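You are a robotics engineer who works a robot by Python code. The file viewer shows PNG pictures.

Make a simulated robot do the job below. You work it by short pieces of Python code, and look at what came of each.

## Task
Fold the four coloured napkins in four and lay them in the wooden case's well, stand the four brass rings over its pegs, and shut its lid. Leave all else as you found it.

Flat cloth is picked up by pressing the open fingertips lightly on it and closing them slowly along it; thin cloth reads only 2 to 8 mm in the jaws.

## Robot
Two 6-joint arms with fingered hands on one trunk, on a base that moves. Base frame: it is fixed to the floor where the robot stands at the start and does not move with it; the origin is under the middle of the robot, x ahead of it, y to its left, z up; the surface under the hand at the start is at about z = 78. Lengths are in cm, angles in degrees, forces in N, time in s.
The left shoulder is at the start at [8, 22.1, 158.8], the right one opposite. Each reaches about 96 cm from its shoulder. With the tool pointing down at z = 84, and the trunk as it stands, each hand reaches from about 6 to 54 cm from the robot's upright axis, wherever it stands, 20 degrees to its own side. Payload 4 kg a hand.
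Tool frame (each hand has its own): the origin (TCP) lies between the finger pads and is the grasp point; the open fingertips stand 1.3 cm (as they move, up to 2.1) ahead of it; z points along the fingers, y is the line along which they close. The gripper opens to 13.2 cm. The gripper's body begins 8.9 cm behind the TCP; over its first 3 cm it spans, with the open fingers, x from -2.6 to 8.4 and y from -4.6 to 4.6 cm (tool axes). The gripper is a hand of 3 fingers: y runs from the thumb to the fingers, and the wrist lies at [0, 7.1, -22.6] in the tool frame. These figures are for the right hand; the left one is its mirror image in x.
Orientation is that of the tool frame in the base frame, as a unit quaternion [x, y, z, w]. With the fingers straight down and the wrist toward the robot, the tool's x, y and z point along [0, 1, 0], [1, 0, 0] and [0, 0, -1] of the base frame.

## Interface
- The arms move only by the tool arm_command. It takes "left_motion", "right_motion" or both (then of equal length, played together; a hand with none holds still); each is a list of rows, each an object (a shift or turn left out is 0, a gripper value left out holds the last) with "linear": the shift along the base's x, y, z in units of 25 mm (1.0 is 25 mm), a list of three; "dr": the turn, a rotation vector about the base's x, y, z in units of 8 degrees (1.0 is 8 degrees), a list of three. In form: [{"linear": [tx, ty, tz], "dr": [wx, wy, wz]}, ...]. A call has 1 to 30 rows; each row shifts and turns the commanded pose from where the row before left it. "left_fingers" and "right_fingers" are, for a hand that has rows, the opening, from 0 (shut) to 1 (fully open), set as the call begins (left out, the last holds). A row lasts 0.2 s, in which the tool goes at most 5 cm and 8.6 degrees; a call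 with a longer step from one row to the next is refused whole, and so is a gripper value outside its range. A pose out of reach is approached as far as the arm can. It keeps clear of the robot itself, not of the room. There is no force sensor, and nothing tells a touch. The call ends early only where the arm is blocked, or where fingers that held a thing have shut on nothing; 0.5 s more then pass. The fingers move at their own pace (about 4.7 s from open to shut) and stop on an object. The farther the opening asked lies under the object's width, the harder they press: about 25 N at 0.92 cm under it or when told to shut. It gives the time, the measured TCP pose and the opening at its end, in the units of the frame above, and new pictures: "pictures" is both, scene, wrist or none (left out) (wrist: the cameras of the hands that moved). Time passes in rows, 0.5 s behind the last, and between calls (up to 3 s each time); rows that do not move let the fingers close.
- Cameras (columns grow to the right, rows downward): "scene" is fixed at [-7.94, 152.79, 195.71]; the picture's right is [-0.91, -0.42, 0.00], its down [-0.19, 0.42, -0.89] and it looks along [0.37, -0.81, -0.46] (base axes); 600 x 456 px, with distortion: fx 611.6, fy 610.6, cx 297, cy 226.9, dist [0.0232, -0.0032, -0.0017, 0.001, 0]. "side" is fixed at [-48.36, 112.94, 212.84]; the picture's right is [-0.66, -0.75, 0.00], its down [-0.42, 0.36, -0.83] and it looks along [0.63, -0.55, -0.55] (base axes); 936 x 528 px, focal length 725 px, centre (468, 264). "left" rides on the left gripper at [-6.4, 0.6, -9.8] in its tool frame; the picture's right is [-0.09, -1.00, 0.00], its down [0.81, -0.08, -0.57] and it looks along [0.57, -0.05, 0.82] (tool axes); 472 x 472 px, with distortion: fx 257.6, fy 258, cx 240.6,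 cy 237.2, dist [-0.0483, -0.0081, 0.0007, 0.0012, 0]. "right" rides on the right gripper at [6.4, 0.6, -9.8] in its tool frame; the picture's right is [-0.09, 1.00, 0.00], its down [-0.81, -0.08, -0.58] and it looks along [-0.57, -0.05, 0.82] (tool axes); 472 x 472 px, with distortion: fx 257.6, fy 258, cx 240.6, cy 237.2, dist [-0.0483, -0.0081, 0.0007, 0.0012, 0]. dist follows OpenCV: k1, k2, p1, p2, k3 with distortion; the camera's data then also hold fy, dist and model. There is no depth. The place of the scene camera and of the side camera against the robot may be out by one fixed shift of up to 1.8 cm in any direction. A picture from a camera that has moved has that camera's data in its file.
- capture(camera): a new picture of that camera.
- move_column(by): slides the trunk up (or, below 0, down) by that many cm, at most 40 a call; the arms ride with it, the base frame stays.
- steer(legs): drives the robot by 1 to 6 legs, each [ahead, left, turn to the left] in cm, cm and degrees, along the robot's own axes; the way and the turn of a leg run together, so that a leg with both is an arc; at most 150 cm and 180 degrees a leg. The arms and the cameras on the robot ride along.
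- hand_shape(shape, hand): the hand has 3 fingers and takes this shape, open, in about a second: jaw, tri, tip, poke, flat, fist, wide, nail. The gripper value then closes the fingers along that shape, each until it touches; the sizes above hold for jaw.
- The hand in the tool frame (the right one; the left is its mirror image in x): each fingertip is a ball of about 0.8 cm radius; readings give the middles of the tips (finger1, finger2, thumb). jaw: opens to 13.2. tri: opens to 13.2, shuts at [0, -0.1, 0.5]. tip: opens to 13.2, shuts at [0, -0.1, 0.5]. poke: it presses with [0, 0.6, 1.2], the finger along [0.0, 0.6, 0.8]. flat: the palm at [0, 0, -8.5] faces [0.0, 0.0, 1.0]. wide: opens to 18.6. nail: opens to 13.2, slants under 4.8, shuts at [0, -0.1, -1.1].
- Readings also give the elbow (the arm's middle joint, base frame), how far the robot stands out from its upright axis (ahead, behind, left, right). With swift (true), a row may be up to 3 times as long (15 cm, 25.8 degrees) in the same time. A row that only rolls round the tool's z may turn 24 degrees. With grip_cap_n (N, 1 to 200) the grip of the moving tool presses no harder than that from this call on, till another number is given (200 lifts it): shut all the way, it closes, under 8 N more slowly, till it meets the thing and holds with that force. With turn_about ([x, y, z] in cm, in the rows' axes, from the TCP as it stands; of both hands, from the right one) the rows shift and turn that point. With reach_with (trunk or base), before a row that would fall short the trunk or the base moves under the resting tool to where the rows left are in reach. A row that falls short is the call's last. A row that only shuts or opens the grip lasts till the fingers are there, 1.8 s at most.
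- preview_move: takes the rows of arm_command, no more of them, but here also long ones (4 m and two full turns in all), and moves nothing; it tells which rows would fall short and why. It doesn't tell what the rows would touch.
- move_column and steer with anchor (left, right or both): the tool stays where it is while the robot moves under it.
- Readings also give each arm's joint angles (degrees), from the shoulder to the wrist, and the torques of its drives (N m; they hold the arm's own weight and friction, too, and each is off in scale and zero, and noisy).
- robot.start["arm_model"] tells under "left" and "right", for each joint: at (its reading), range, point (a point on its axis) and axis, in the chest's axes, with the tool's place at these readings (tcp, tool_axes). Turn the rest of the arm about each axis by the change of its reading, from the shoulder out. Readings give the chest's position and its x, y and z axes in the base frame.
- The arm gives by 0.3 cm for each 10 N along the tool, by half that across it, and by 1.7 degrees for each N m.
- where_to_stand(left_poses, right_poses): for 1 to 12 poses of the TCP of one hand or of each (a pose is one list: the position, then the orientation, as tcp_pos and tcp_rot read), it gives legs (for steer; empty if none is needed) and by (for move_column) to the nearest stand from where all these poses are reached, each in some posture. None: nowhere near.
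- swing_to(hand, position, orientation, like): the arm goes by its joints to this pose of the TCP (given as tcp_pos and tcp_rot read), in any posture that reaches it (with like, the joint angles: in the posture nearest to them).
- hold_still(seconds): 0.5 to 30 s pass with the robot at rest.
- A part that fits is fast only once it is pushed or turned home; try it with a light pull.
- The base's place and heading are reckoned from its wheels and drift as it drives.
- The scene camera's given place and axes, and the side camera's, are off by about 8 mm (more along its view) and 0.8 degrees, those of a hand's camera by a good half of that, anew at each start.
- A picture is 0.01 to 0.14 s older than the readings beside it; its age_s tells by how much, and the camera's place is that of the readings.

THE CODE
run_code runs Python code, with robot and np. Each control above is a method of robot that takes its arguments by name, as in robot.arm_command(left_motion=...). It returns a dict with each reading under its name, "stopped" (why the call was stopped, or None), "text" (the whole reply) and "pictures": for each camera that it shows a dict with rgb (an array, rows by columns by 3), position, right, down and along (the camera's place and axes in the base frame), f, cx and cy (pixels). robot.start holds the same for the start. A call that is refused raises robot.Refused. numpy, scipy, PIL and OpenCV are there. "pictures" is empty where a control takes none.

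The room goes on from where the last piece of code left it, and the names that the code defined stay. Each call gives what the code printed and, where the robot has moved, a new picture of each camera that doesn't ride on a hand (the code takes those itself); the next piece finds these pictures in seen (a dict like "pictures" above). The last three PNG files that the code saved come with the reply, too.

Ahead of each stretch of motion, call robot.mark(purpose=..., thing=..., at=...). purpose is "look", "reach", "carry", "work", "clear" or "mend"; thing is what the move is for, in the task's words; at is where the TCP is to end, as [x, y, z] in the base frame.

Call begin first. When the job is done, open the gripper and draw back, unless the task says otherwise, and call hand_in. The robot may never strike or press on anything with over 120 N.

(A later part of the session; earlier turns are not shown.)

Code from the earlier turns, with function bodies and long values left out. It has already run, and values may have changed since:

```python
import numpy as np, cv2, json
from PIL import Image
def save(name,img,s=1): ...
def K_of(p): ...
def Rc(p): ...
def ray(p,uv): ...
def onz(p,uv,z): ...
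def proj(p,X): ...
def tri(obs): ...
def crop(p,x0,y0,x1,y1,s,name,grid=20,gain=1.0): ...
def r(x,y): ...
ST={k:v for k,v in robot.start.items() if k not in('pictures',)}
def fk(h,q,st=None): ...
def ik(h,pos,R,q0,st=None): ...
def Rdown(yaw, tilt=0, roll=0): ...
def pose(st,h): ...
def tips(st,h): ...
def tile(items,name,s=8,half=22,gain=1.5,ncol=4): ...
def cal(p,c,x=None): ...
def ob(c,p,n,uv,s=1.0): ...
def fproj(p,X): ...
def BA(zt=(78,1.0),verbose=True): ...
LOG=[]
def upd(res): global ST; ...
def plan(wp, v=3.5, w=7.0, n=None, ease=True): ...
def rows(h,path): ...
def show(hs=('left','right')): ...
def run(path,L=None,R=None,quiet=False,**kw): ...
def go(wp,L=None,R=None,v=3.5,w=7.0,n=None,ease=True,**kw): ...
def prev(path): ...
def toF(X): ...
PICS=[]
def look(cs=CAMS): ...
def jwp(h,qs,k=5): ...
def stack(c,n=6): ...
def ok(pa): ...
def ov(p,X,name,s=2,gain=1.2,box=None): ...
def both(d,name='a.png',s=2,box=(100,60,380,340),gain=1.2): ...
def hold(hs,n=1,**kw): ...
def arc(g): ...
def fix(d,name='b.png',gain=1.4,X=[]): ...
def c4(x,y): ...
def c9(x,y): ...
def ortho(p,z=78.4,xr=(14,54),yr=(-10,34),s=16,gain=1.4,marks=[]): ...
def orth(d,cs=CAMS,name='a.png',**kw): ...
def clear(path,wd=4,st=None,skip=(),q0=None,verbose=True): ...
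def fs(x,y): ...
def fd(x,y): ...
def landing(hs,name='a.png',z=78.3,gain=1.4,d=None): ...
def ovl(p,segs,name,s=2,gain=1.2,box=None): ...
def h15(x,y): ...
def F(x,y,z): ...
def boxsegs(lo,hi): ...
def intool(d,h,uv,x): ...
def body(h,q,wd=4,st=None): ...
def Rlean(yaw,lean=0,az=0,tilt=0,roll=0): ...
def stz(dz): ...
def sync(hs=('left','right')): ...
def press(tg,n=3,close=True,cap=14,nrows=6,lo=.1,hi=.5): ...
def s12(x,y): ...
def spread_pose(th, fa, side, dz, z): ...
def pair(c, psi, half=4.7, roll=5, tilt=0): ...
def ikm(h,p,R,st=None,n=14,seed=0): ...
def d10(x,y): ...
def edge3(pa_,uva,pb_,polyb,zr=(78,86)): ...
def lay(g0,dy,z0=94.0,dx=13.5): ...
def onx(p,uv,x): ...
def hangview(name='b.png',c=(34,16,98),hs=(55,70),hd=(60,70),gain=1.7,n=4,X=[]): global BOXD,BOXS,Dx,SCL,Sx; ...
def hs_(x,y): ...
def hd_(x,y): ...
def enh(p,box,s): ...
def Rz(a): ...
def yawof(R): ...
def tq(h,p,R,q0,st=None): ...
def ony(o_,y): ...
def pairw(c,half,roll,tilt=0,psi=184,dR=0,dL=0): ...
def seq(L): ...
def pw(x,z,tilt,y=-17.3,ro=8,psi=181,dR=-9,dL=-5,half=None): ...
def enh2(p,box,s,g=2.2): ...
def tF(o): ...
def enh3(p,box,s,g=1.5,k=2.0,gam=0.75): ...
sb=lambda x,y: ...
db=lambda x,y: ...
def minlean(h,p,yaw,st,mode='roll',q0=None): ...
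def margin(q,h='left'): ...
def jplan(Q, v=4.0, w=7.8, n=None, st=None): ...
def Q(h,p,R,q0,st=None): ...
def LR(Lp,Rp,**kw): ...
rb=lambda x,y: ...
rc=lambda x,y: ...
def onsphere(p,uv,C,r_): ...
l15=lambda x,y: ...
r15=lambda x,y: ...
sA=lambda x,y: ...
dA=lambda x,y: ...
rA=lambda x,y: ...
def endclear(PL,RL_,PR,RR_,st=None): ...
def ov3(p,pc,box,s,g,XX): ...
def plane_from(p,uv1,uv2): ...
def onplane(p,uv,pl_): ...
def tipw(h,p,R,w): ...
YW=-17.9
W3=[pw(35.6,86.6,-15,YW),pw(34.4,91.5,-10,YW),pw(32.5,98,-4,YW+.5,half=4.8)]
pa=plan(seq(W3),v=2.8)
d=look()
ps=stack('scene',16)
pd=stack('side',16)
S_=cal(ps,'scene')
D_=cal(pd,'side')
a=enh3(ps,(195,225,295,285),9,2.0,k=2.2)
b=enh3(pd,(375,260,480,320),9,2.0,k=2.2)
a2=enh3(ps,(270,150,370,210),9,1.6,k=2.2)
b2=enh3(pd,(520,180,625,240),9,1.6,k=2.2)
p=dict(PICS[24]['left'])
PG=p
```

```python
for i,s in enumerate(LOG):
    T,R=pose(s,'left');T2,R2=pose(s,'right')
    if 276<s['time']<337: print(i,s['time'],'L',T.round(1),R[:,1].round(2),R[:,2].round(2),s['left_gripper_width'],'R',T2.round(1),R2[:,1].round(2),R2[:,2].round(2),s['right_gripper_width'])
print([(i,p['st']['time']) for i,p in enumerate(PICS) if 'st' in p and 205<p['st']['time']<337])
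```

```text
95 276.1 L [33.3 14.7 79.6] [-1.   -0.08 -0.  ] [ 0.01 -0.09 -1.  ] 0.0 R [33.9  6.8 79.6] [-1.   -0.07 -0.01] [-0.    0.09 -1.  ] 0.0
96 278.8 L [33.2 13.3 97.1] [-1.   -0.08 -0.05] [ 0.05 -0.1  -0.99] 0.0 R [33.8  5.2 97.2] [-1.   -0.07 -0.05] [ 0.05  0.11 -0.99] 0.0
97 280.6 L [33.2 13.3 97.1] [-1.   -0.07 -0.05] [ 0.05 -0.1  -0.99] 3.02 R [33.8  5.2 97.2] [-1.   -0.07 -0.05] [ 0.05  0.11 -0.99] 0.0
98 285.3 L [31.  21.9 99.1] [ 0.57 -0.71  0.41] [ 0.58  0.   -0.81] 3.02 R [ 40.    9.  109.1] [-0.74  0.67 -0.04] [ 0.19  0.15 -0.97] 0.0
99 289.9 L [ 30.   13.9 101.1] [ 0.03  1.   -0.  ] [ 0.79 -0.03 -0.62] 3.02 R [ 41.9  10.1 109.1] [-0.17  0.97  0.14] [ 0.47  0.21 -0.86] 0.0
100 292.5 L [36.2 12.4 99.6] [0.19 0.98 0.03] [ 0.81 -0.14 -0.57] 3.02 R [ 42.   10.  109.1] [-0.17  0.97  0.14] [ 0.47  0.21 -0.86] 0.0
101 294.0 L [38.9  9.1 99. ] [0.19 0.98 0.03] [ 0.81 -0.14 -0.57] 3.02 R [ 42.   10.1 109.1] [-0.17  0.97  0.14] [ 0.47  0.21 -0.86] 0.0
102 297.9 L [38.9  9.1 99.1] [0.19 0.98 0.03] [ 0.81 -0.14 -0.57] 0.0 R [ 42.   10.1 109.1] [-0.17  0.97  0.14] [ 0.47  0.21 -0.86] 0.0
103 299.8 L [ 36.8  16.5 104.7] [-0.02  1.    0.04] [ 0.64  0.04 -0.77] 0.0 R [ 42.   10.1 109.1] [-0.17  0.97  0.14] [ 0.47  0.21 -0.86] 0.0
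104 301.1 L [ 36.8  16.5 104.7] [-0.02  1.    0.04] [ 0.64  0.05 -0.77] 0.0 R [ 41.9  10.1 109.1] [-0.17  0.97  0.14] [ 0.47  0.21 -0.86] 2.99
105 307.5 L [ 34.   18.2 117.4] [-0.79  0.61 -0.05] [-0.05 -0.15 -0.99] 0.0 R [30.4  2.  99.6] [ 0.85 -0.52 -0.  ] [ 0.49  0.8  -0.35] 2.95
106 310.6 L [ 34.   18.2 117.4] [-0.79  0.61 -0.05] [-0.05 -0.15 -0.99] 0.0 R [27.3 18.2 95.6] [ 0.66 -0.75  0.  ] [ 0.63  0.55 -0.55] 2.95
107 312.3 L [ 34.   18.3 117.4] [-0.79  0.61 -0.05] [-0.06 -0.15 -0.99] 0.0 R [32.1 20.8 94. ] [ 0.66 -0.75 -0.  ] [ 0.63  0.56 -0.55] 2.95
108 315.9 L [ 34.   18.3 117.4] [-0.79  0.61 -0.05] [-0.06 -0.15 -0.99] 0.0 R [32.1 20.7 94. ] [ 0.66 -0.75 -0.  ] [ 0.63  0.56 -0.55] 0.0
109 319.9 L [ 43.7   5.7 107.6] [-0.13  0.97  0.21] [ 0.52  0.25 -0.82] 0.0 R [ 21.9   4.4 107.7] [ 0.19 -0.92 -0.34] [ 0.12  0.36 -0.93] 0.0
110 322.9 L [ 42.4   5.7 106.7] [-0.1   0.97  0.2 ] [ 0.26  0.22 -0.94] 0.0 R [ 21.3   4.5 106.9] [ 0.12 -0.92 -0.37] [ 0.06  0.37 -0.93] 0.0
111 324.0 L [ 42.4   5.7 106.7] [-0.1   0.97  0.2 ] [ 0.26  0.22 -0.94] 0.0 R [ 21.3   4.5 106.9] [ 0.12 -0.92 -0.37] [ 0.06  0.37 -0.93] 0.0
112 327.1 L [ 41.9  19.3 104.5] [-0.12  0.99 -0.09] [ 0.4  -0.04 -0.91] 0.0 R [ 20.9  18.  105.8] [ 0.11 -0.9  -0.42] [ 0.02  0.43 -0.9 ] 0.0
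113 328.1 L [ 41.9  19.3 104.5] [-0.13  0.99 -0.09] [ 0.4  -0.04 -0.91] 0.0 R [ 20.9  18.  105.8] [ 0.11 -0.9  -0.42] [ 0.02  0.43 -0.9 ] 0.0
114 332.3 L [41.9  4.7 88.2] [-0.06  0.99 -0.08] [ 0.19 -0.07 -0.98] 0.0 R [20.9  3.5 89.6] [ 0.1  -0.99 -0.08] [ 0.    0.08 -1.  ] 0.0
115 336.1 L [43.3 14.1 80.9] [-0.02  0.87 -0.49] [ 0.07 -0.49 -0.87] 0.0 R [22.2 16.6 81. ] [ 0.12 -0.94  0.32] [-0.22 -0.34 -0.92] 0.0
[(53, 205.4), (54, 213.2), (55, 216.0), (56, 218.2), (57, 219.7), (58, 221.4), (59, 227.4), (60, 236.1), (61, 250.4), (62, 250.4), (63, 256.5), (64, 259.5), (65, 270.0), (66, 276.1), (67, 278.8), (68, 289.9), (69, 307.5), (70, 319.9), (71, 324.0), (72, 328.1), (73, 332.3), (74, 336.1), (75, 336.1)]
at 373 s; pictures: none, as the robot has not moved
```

```python
row=lambda ids,h,g=1.4:np.hstack([enh3(PICS[i][h],(0,0,472,472),1.3,g) for i in ids])
Image.fromarray(np.vstack([row((54,55,56),'left',1.2),row((57,58,59),'left',1.2)])).save('c.png')
Image.fromarray(np.vstack([np.hstack([row((60,),'right'),row((61,),'left'),row((61,),'right')]),np.hstack([row((63,),'left'),row((64,),'left'),row((64,),'right')])])).save('d.png')
for i in range(72,79):
    T,R=pose(LOG[i],'left');print(i,T.round(1),R[:,1].round(2),R[:,2].round(2),tips(LOG[i],'left').round(1).tolist())
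```

```text
72 [ 45.    1.8 114.3] [ 0.63 -0.13  0.77] [ 0.75 -0.16 -0.64] [[47.3, 0.1, 116.6], [47.9, 2.4, 116.7], [43.0, 2.1, 111.3]]
73 [ 50.4   1.1 112.5] [ 0.63 -0.13  0.77] [ 0.75 -0.16 -0.64] [[52.7, -0.6, 114.9], [53.2, 1.8, 114.9], [48.4, 1.5, 109.5]]
74 [ 50.3   1.1 111.6] [ 0.63 -0.13  0.77] [ 0.75 -0.16 -0.64] [[52.6, -0.6, 113.9], [53.2, 1.8, 114.0], [48.3, 1.5, 108.6]]
75 [ 50.3   1.1 111.4] [ 0.63 -0.13  0.77] [ 0.75 -0.16 -0.64] [[52.7, -0.6, 113.8], [53.3, 1.7, 113.8], [48.3, 1.4, 108.4]]
76 [ 46.7   2.3 111.4] [ 0.63 -0.13  0.77] [ 0.75 -0.16 -0.64] [[49.1, 0.5, 113.7], [49.7, 2.9, 113.8], [44.7, 2.6, 108.4]]
77 [ 48.6   1.7 113.2] [ 0.63 -0.13  0.77] [ 0.75 -0.16 -0.64] [[50.0, 0.1, 114.5], [50.5, 2.5, 114.6], [47.5, 1.9, 111.2]]
78 [ 47.8   1.9 113.8] [ 0.63 -0.13  0.77] [ 0.75 -0.16 -0.64] [[48.5, 0.5, 113.9], [48.9, 2.9, 113.8], [47.8, 1.9, 112.6]]
at 373 s; pictures: c.png, d.png
```

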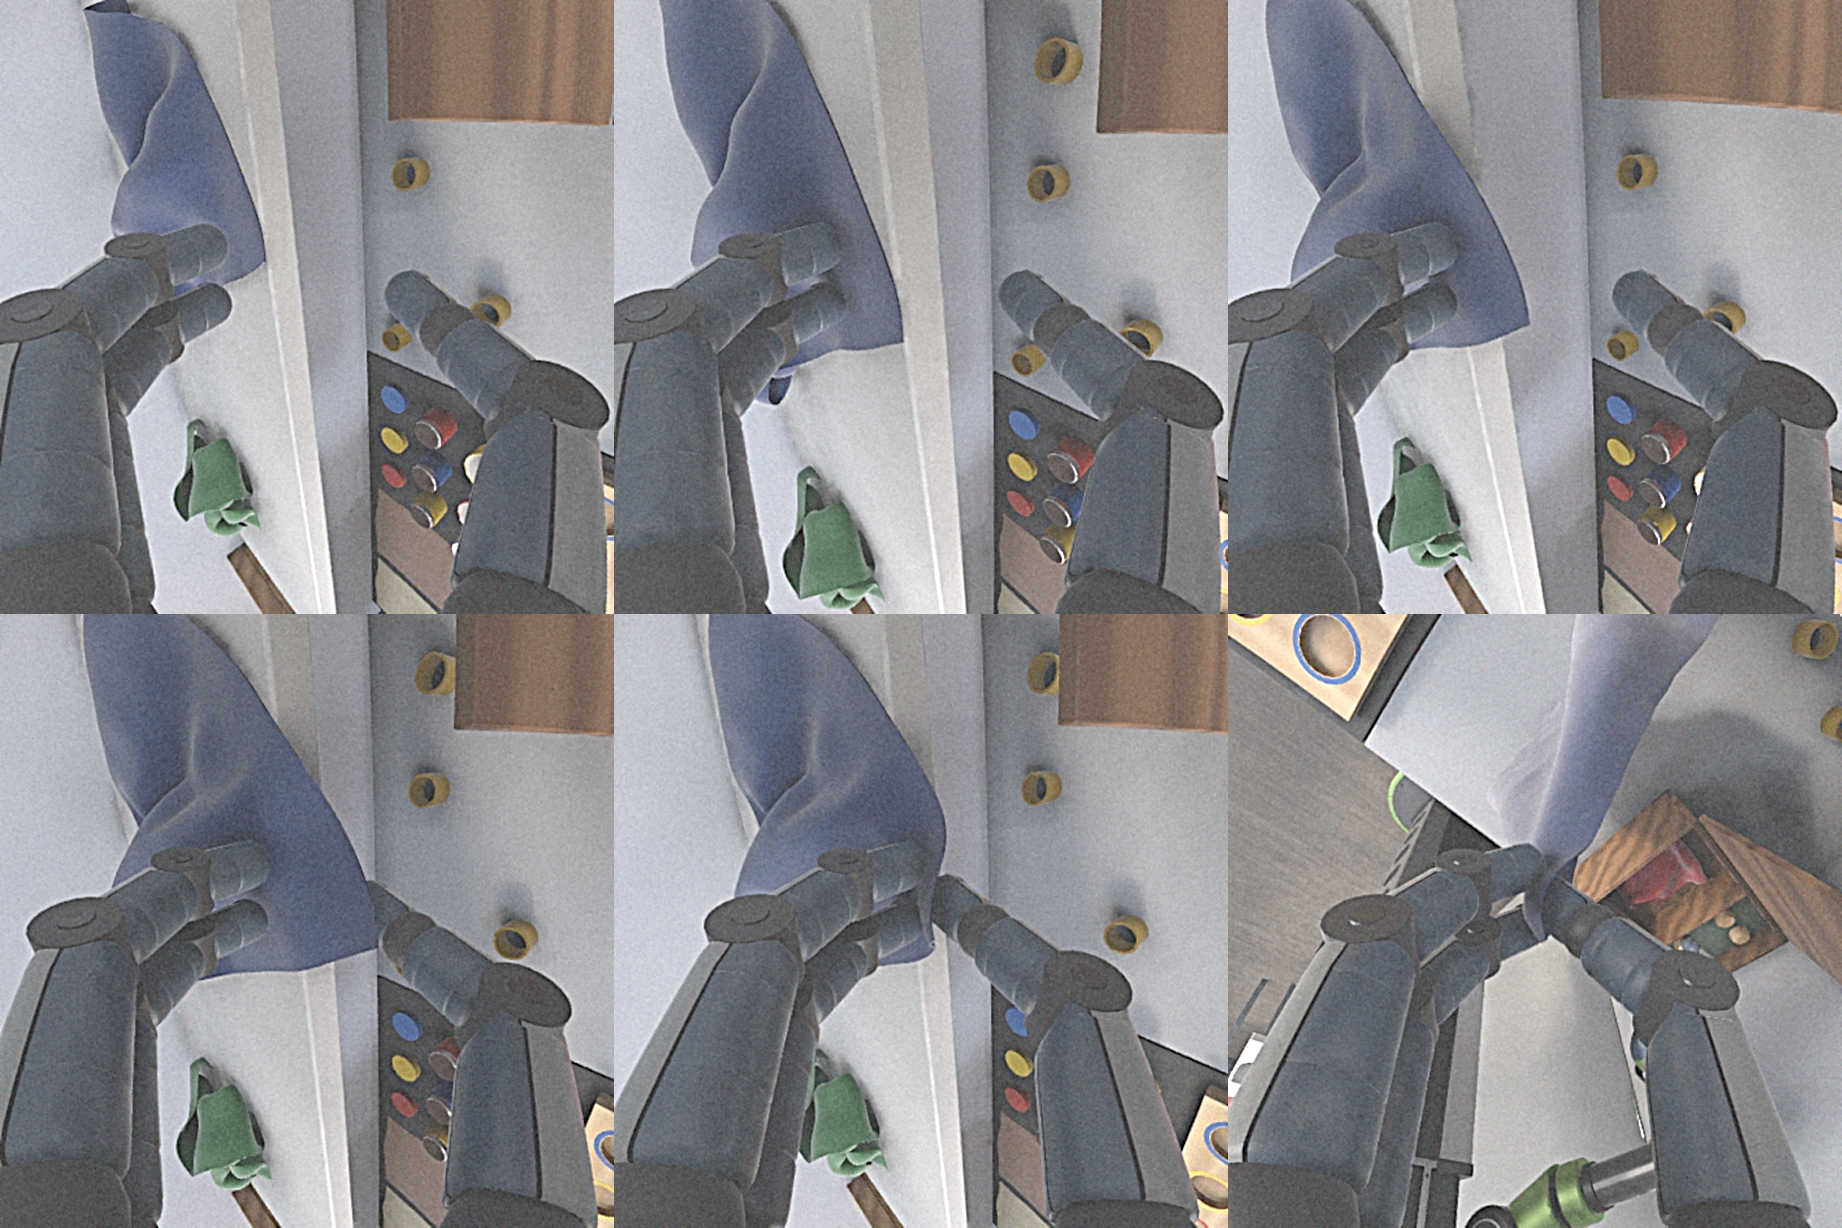

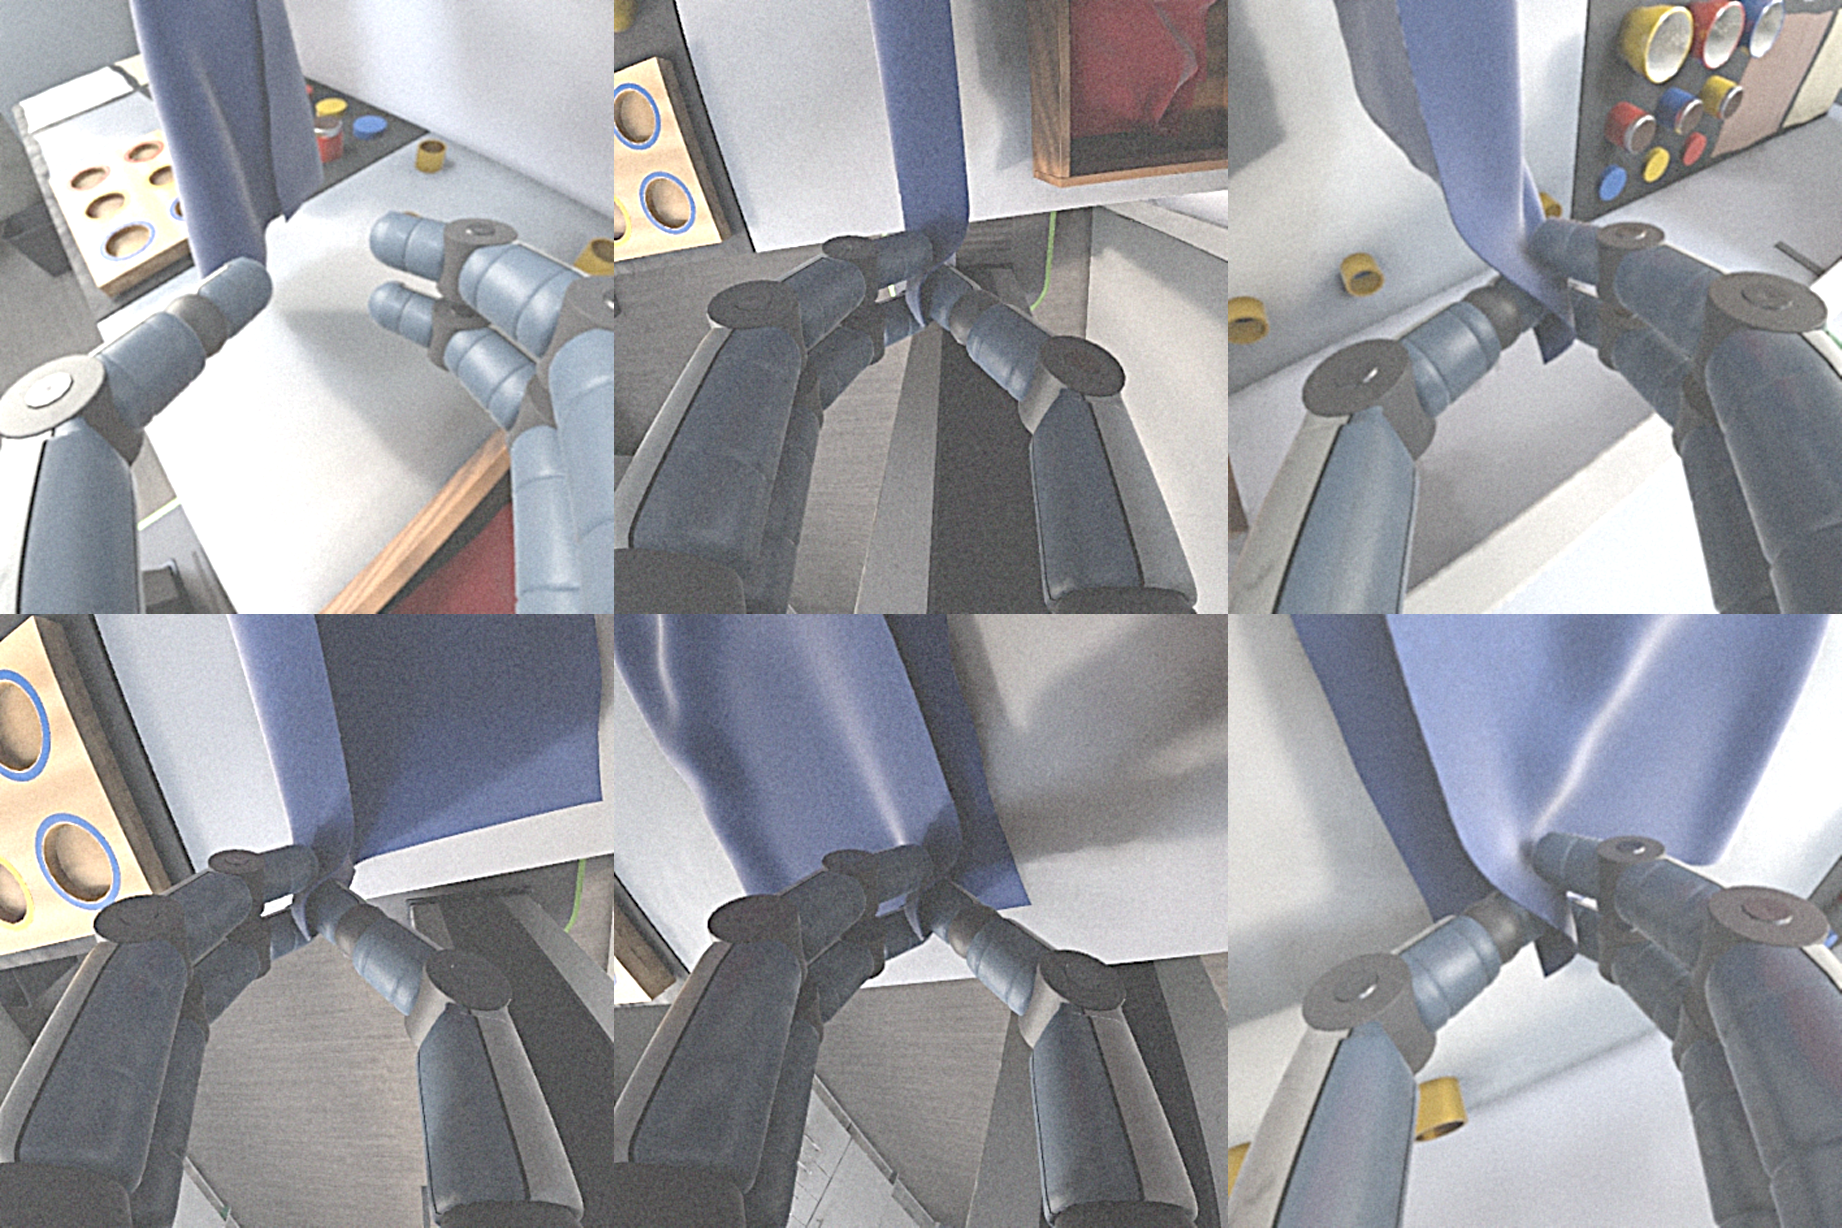

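```python
G_=cal(PG,'left')
print('corner',tri([(G_,(100+577/5-.5,598/5-.5)),(S_,(195+612/9-.5,225+376/9-.5)),(D_,(375+(1480-900)/9-.5,260+452/9-.5))]))
print('onz',onz(G_,(100+577/5-.5,598/5-.5),113.1),onz(G_,(100+672/5-.5,545/5-.5),113.1),onz(G_,(100+685/5-.5,770/5-.5),113.1))
print('shelf edge',toF(onz(G_,(100+110/5,870/5),113.0)),toF(onz(G_,(100+570/5,1395/5),113.0)))
def fpose(A,yaw,tilt,w,roll=0):
    # left hand: pose whose +y-side finger centre is at A
    R=Rdown(yaw,tilt,roll);return (np.array(A,float)-R@np.array([1.2,w/2+.85,.5]),R)
print(Rdown(-20,50)[:,0])
PA=fpose((56.4,30.0,116.2),-20,50,11);print(PA[0],tipw('left',*PA,11))
qA=Q('left',*PA,[10,-5,0,116,0,-104,19]);print(qA)
PB=(PA[0]-np.array([7*np.cos(np.radians(-20)),7*np.sin(np.radians(-20)),-.5]),PA[1]);qB=Q('left',*PB,qA);print(PB[0],qB)
print(clear({'left':[PB,PA,fpose((56.4,30.0,113.75),-20,50,11)]},wd=11,q0={'left':qB}))
RB=Rlean(-32,70,58);qR=Q('right',(30.5,2.5,100),RB,[-10,-26,0,96,75,-85,-7]);print(qR)
q1=Q('left',(33,3,104),Rlean(-150,14,0),[-40,-20,0,125,-25,-70,-100]);q2=Q('left',(35,17,110),Rlean(-85,38,-10),[-5,-20,0,130,-25,-95,-40]);print(q1,q2)
r1=Q('right',(30,-15,103),Rlean(110,25,30),[0,-30,0,120,20,-70,-110]);r2=Q('right',(30,-7,102),Rlean(20,55,45),[0,-30,0,112,50,-95,-40]);print(r1,r2)
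pa=jplan({'left':[q1,q2,qB],'right':[r1,r2,qR]})
print(clear(pa,wd={'left':11,'right':3}),ok(pa))
```

```text
corner (array([ 55.52,  30.92, 113.26]), [0.07, 0.08, 0.14])
onz [ 55.51  30.97 113.1 ] [ 57.06  31.   113.1 ] [ 55.85  28.02 113.1 ]
shelf edge [ 49.1   27.31 113.  ] [ 49.28  14.01 113.  ]
[0.34 0.94 0.  ]
[ 51.79  30.4  111.66] [[ 56.4  30.  116.2]
 [ 55.6  27.7 116.2]
 [ 48.2  31.7 106.5]]
[  21.93   -3.26    0.    117.13    7.02 -106.37  -39.51]
[ 45.22  32.79 112.16] [  31.02  -10.41    0.    125.01    8.22 -108.2   -48.  ]
left 3 rows ikerr 0.0 qend [  22.   -4.    0.  114.    7. -102.  -40.] maxdq 9.0 {'shelf': (-0.6, 'f1', 2)}
between arms (29.9, 'fore', 'fore', 0)
-0.5648462690916318
[ -9.85 -25.94   0.    95.2   75.71 -84.58  -6.81]
[-58.49 -18.08   0.   118.49 -51.75 -90.36 -94.06] [-34.57 -33.62   0.   135.66 -45.08 -95.58 -44.34]
[-38.69 -37.37   0.   129.22 -41.53 -84.31 -60.93] [-11.04 -37.39   0.   122.9   23.15 -80.68 -19.6 ]
left 32 rows ikerr 0.0 qend [  31.  -10.    0.  125.    8. -108.  -48.] maxdq 6.0 {'lid_lo': (1.9, 'th', 1), 'lid_hi': (3.1, 'tb', 2), 'shelf': (-0.3, 'f1', 28)}
right 32 rows ikerr 0.0 qend [-10. -26.   0.  95.  76. -85.  -7.] maxdq 16.0 {}
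between arms (1.1, 'wrist', 'wrist', 3)
-0.3456186962445501 True
at 373 s; pictures: scene, side
```

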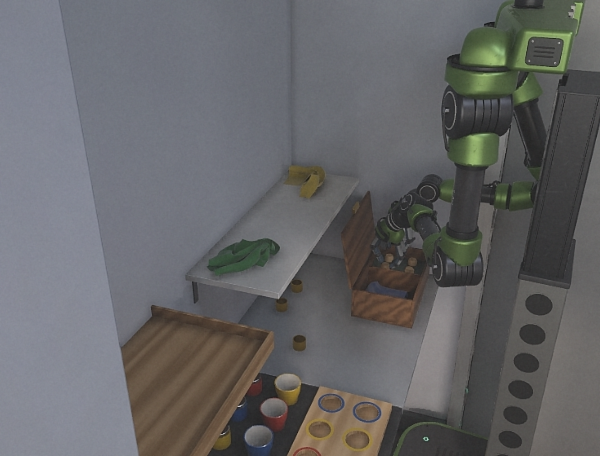

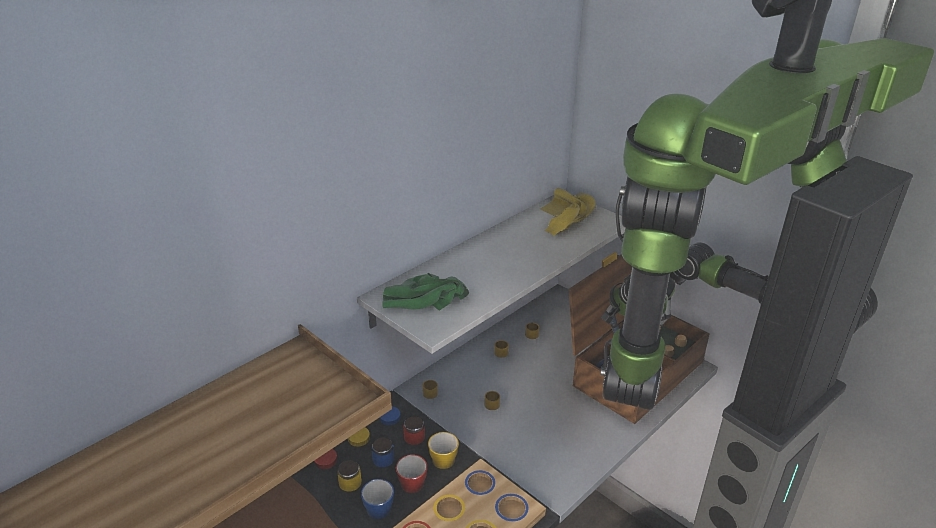

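```python
PA=fpose((55.0,30.4,116.0),-20,50,11);qA=Q('left',*PA,qA)
q1=Q('left',(31.5,3,104),Rlean(-158,14,0),[-40,-20,0,125,-25,-70,-100]);q2=Q('left',(35,18,112),Rlean(-90,38,-10),[-5,-20,0,130,-25,-95,-40])
q3_=Q('left',(43.5,31,113.5),Rdown(-28,50),qB)
r1=Q('right',(30.5,-18,102),Rlean(125,22,30),[0,-30,0,120,20,-70,-110]);r2=Q('right',(30,-8,102),Rlean(25,55,45),[0,-30,0,112,50,-95,-40]);print(q1,q2,q3_,qA,r1,r2)
pa=jplan({'left':[q1,q2,q3_,qA],'right':[r1,r2,qR]})
print(clear(pa,wd={'left':11,'right':3}),ok(pa))
for i in range(0,len(pa['left']),3): print(i,pa['left'][i][0].round(0),pa['right'][i][0].round(0))
```

```text
[-61.22 -20.84   0.   120.36 -51.75 -86.82 -97.83] [-32.72 -34.99   0.   139.04 -47.04 -93.29 -51.04] [  31.75  -11.13    0.    128.03    9.34 -111.66  -55.89] [  23.47   -5.06    0.    118.65    7.22 -106.26  -41.  ] [-27.45 -40.21   0.   128.22 -42.75 -67.07 -79.66] [ -9.22 -38.08   0.   123.51  20.28 -80.07 -24.66]
left 32 rows ikerr 0.0 qend [  23.   -5.    0.  119.    7. -106.  -41.] maxdq 6.0 {'lid_lo': (2.3, 'th', 0), 'lid_hi': (3.6, 'tb', 0), 'shelf': (1.7, 'f2', 31)}
right 32 rows ikerr 0.0 qend [-10. -26.   0.  95.  76. -85.  -7.] maxdq 18.0 {}
between arms (3.6, 'wrist', 'wrist', 2)
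1.685153730911253 True
0 [33. -9. 98.] [ 33. -20.  98.]
3 [ 32.  -1. 102.] [ 30. -20. 101.]
6 [ 31.   4. 105.] [ 30. -18. 102.]
9 [ 32.   7. 108.] [ 31. -17. 102.]
12 [ 34.  11. 110.] [ 30. -16. 101.]
15 [ 35.  16. 112.] [ 30. -14. 101.]
18 [ 35.  21. 111.] [ 30. -12. 101.]
21 [ 35.  23. 109.] [ 30.  -9. 102.]
24 [ 37.  25. 110.] [ 29.  -4. 102.]
27 [ 41.  29. 113.] [ 29.  -1. 101.]
30 [ 49.  31. 112.] [ 30.   2. 100.]
at 373 s; pictures: scene, side
```

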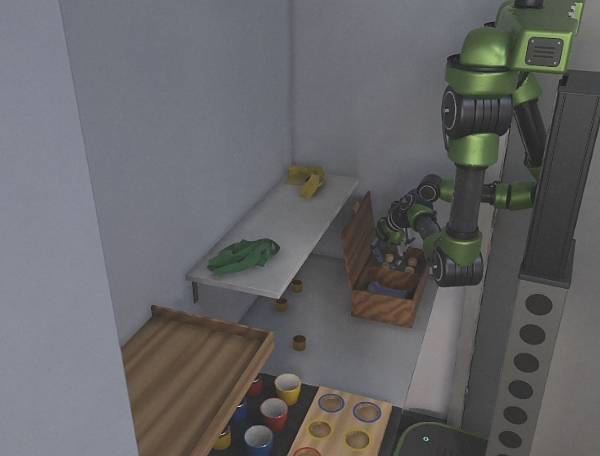

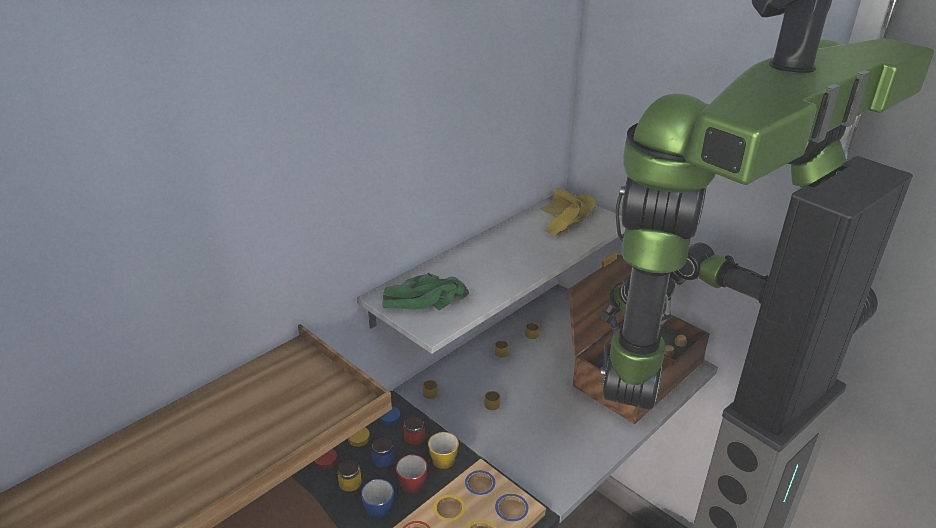

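```python
pb=jplan({'left':[q1,q2,q3_,qA],'right':[[-12,-36,0,120,15,-68,-85],qR]})
m=clear(pb,wd={'left':11,'right':3})
if m>1.5 and ok(pb): pa=pb;print('direct')
for i in range(0,len(pa['left']),3): print(i,pa['left'][i][0].round(0),pa['right'][i][0].round(0))
robot.mark(purpose='reach',thing='green napkin: its corner',at=list(PA[0]))
if ok(pa): run(pa,L=11,R=2.95)
d=look()
print(tips(ST,'left'))
Image.fromarray(enh3(stack('left'),(0,0,472,472),3,1.3)).save('a.png')
```

```text
left 29 rows ikerr 0.0 qend [  23.   -5.    0.  119.    7. -106.  -41.] maxdq 7.0 {'lid_lo': (2.3, 'th', 0), 'lid_hi': (3.6, 'tb', 0), 'shelf': (1.7, 'f2', 28)}
right 29 rows ikerr 0.0 qend [-10. -26.   0.  95.  76. -85.  -7.] maxdq 8.0 {}
between arms (4.8, 'flange', 'flange', 0)
direct
0 [33. -9. 98.] [ 33. -19.  98.]
3 [ 32.   0. 102.] [ 29. -14.  97.]
6 [ 31.   5. 106.] [ 26. -10.  98.]
9 [ 33.   8. 109.] [ 26.  -6. 100.]
12 [ 34.  13. 111.] [ 26.  -4. 101.]
15 [ 35.  19. 112.] [ 27.  -2. 102.]
18 [ 35.  23. 110.] [ 28.  -1. 102.]
21 [ 36.  25. 109.] [ 29.   1. 101.]
24 [ 41.  28. 112.] [ 29.   2. 100.]
27 [ 49.  31. 112.] [ 30.   2. 100.]
left pos [ 50.33  30.73 111.44] err [-0.06 -0.07 -0.02] rot err [-0.4   0.03 -0.14] w 10.84 q [23.4, -5.6, 0.0, 119.4, 7.5, -106.4, -40.8] tq [0.85, 6.43, 0.66, 8.7, 0.04, 0.34, 0.14]
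right pos [ 30.59   2.54 100.17] err [0.09 0.04 0.17] rot err [-0.34  0.07  0.42] w 3.02 q [-9.4, -26.2, 0.0, 95.9, 75.2, -85.4, -6.5] tq [1.29, -0.56, -0.42, 8.14, 1.01, -0.33, -0.18]
t 379.7 stopped None chest [0.15, 0.04, 158.75]
pic set 86
[[ 54.14  28.11 115.94]
 [ 54.84  30.39 115.8 ]
 [ 46.72  32.05 106.19]]
at 380 s; pictures: scene, side, a.png
```

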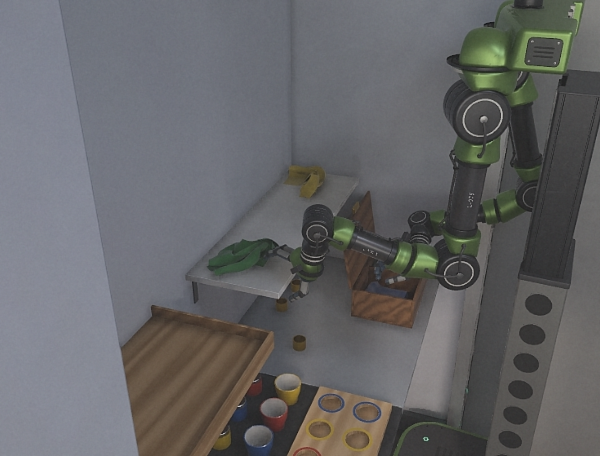

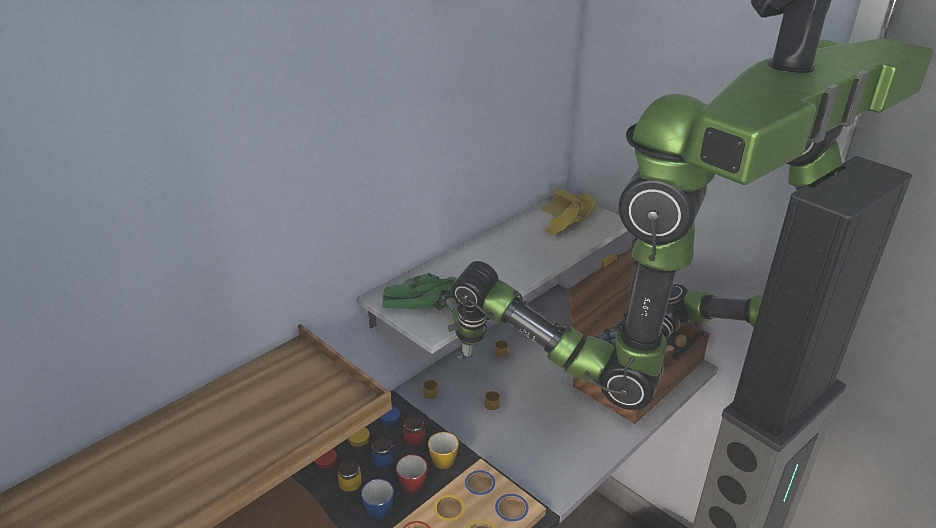

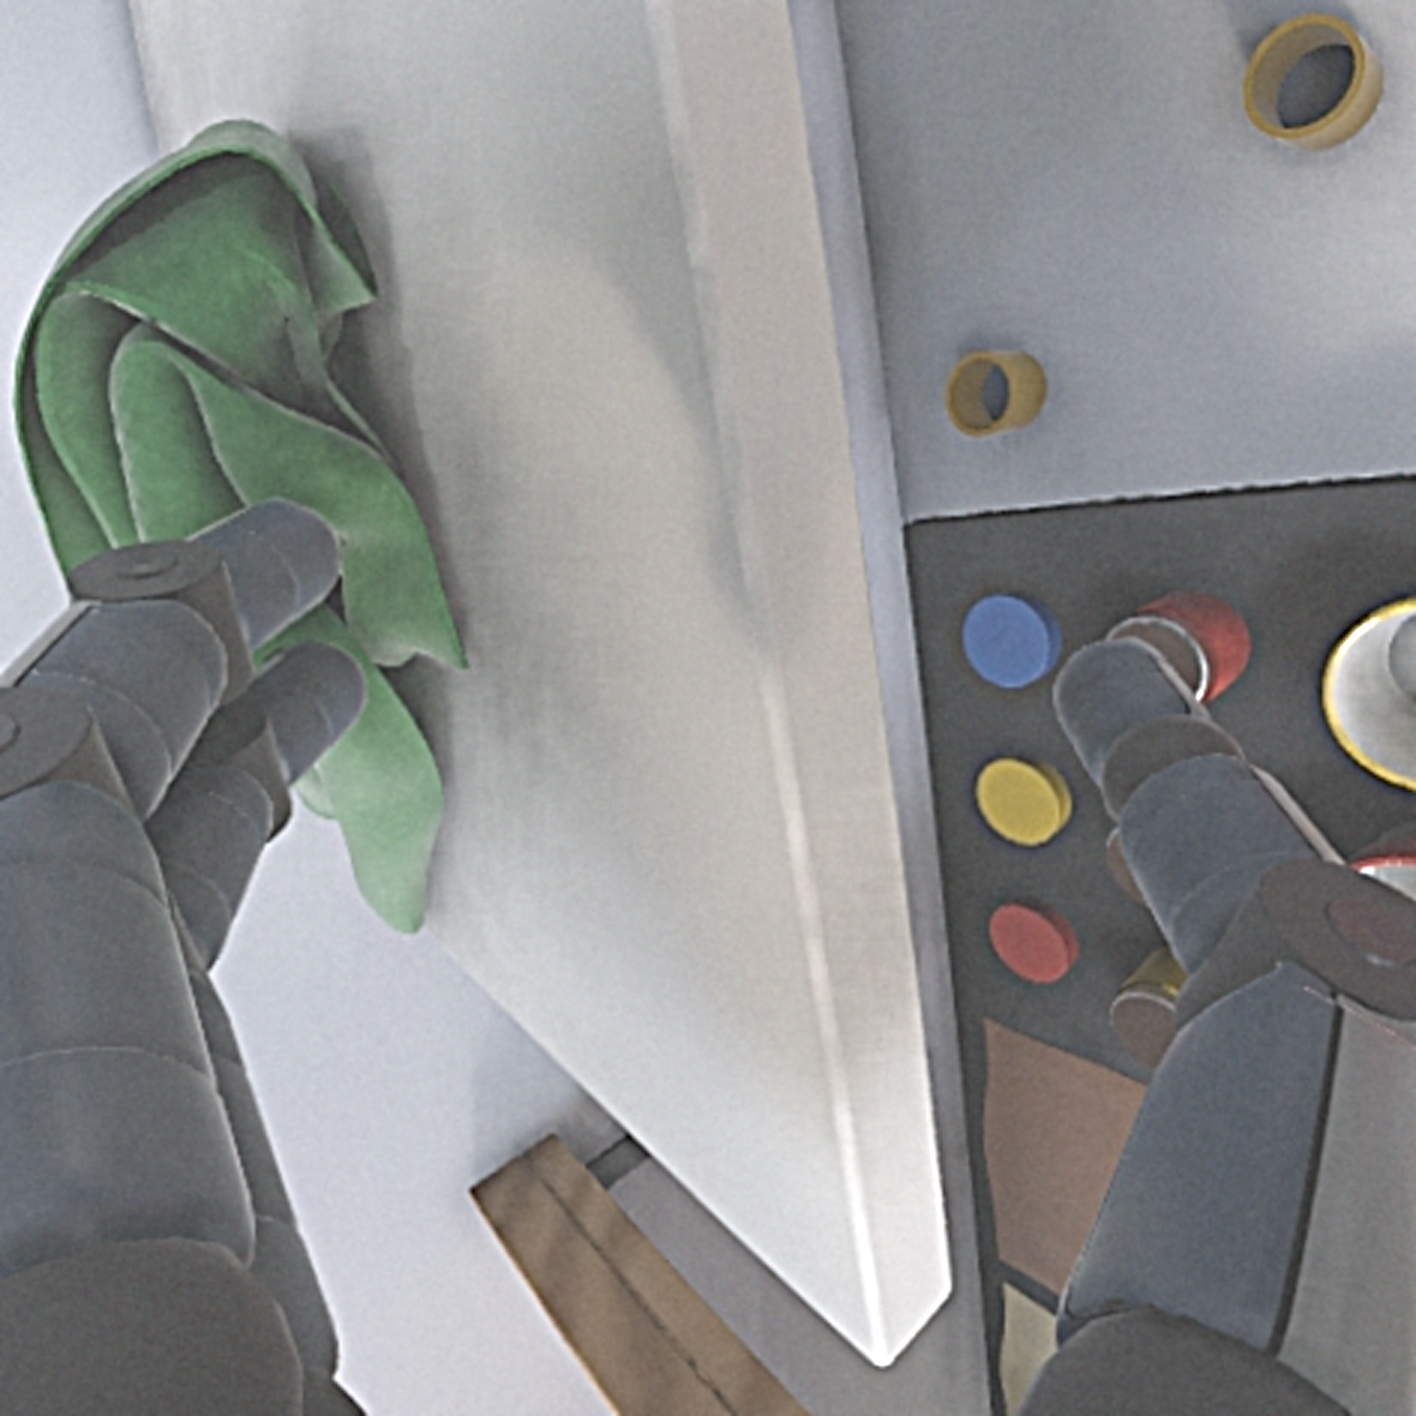

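```python
pl=stack('left',10);L_=cal(pl,'left')
f3=lambda u,v:(u/3-.5,v/3-.5);g5=lambda u,v:(100+u/5-.5,v/5-.5)
print(tri([(G_,g5(577,598)),(L_,f3(467,668))]))
def epi(uv,zs=(113,113.5,114,115,116,117)): return np.array([onz(G_,uv,z) for z in zs])
X=np.vstack([epi(g5(672,545)),epi(g5(685,770)),epi(g5(700,640)),epi(g5(735,870))])
print(X.round(1))
im=ov(L_,X,None,s=9,gain=2.0,box=(70,120,190,270))
Image.fromarray(np.hstack([im,enh3(pl,(70,120,190,270),9,1.7)])).save('a.png')
```

```text
(array([ 55.54,  30.91, 113.17]), [0.07, 0.07])
[[ 57.1  31.  113. ]
 [ 57.1  31.1 113.5]
 [ 57.   31.1 114. ]
 [ 57.   31.2 115. ]
 [ 57.   31.4 116. ]
 [ 57.   31.5 117. ]
 [ 55.8  28.  113. ]
 [ 55.9  28.1 113.5]
 [ 55.9  28.3 114. ]
 [ 55.9  28.5 115. ]
 [ 56.   28.8 116. ]
 [ 56.   29.1 117. ]
 [ 56.9  29.6 113. ]
 [ 56.9  29.7 113.5]
 [ 56.9  29.8 114. ]
 [ 56.9  30.  115. ]
 [ 56.8  30.2 116. ]
 [ 56.8  30.4 117. ]
 [ 55.9  26.2 113. ]
 [ 55.9  26.3 113.5]
 [ 55.9  26.5 114. ]
 [ 56.   26.9 115. ]
 [ 56.   27.3 116. ]
 [ 56.   27.6 117. ]]
at 380 s; pictures: none, as the robot has not moved
```

View /workdir/runs/start0/a.png

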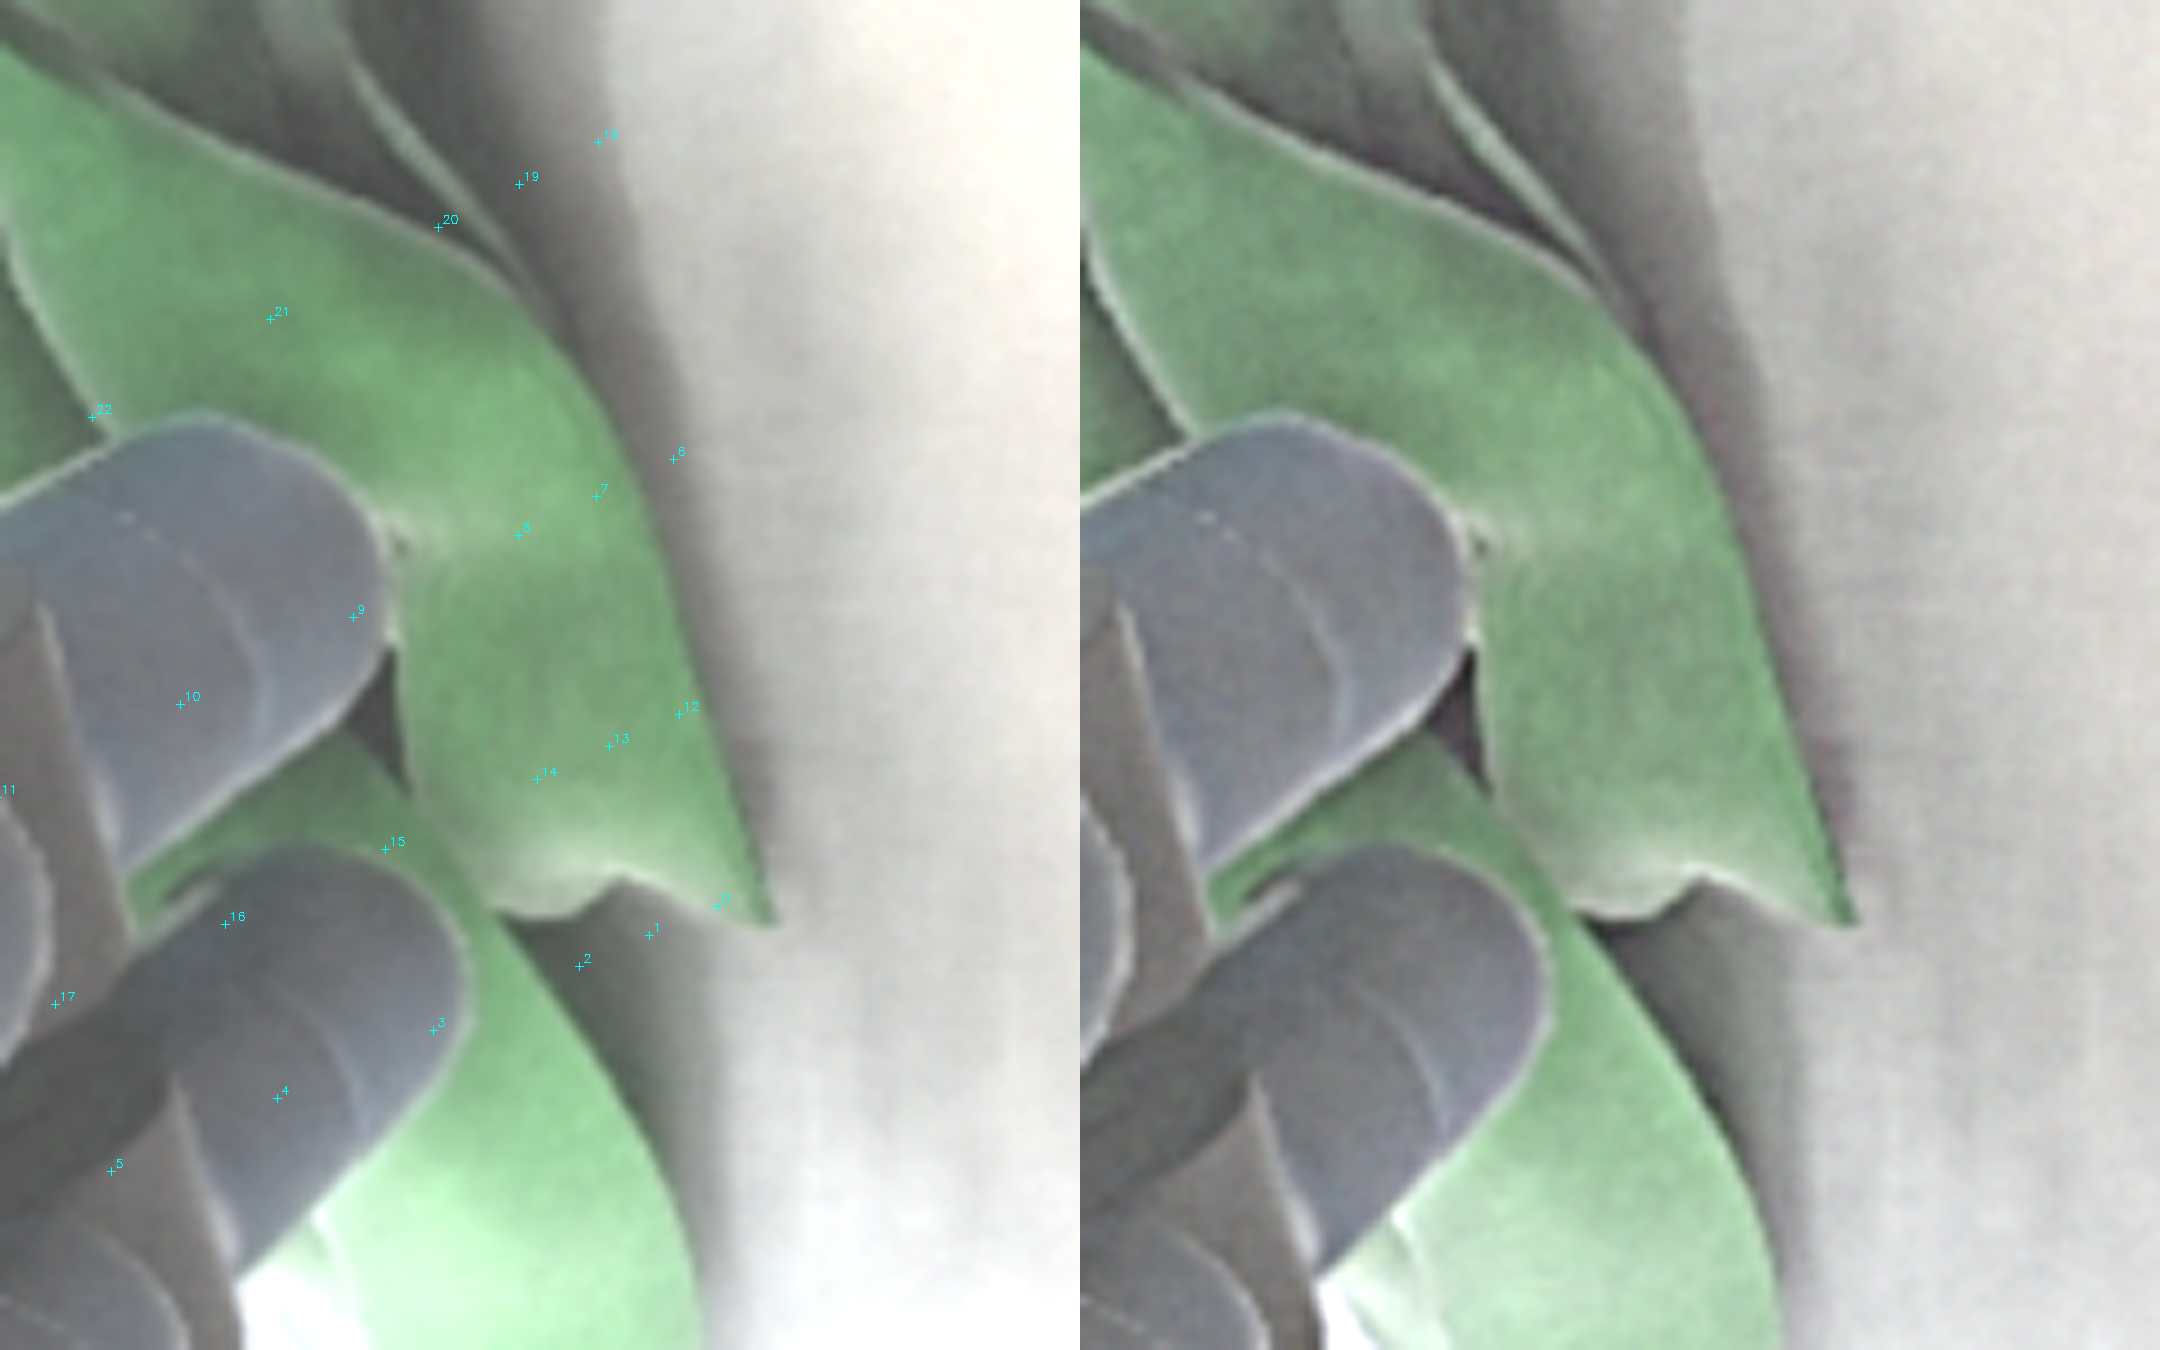

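```python
offA=np.array([.15,0,.15])
fA=lambda A,yaw=-20,w=11,tilt=50:fpose(np.array(A)+offA,yaw,tilt,w)
f0=np.array(ST['left_fingertips']);tq0=np.array(ST['left_joint torques'])
robot.mark(purpose='reach',thing='green napkin: its corner',at=list(fA((56.9,29.9,113.7))[0]))
pa=plan({'left':[fA((56.0,30.1,114.8)),fA((56.8,29.9,114.2)),fA((56.9,29.9,113.65))]},n=5)
if ok(pa): run(pa)
print(tips(ST,'left'),np.array(ST['left_fingertips'])-f0,np.array(ST['left_joint torques'])-tq0)
d=look(['left'])
Image.fromarray(enh3(stack('left'),(0,0,472,472),2.5,1.4)).save('b.png')
```

```text
left pos [ 52.4   30.27 109.32] err [-0.04 -0.03  0.06] rot err [-0.41 -0.23 -0.02] w 10.87 q [21.4, -3.9, 0.0, 113.9, 7.2, -102.3, -39.4] tq [0.01, 6.36, 0.75, 7.5, 0.04, 0.16, 0.24]
t 381.1 stopped None chest [0.12, 0.04, 158.75]
[[ 56.25  27.67 113.95]
 [ 57.03  29.94 114.  ]
 [ 48.81  31.58 104.05]] [[ 0.03  0.12 -0.04]
 [ 0.05  0.32 -0.09]
 [ 0.    0.    0.  ]] [-0.84 -0.07  0.09 -1.2   0.   -0.18  0.1 ]
pic set 87
at 381 s; pictures: scene, side, b.png
```

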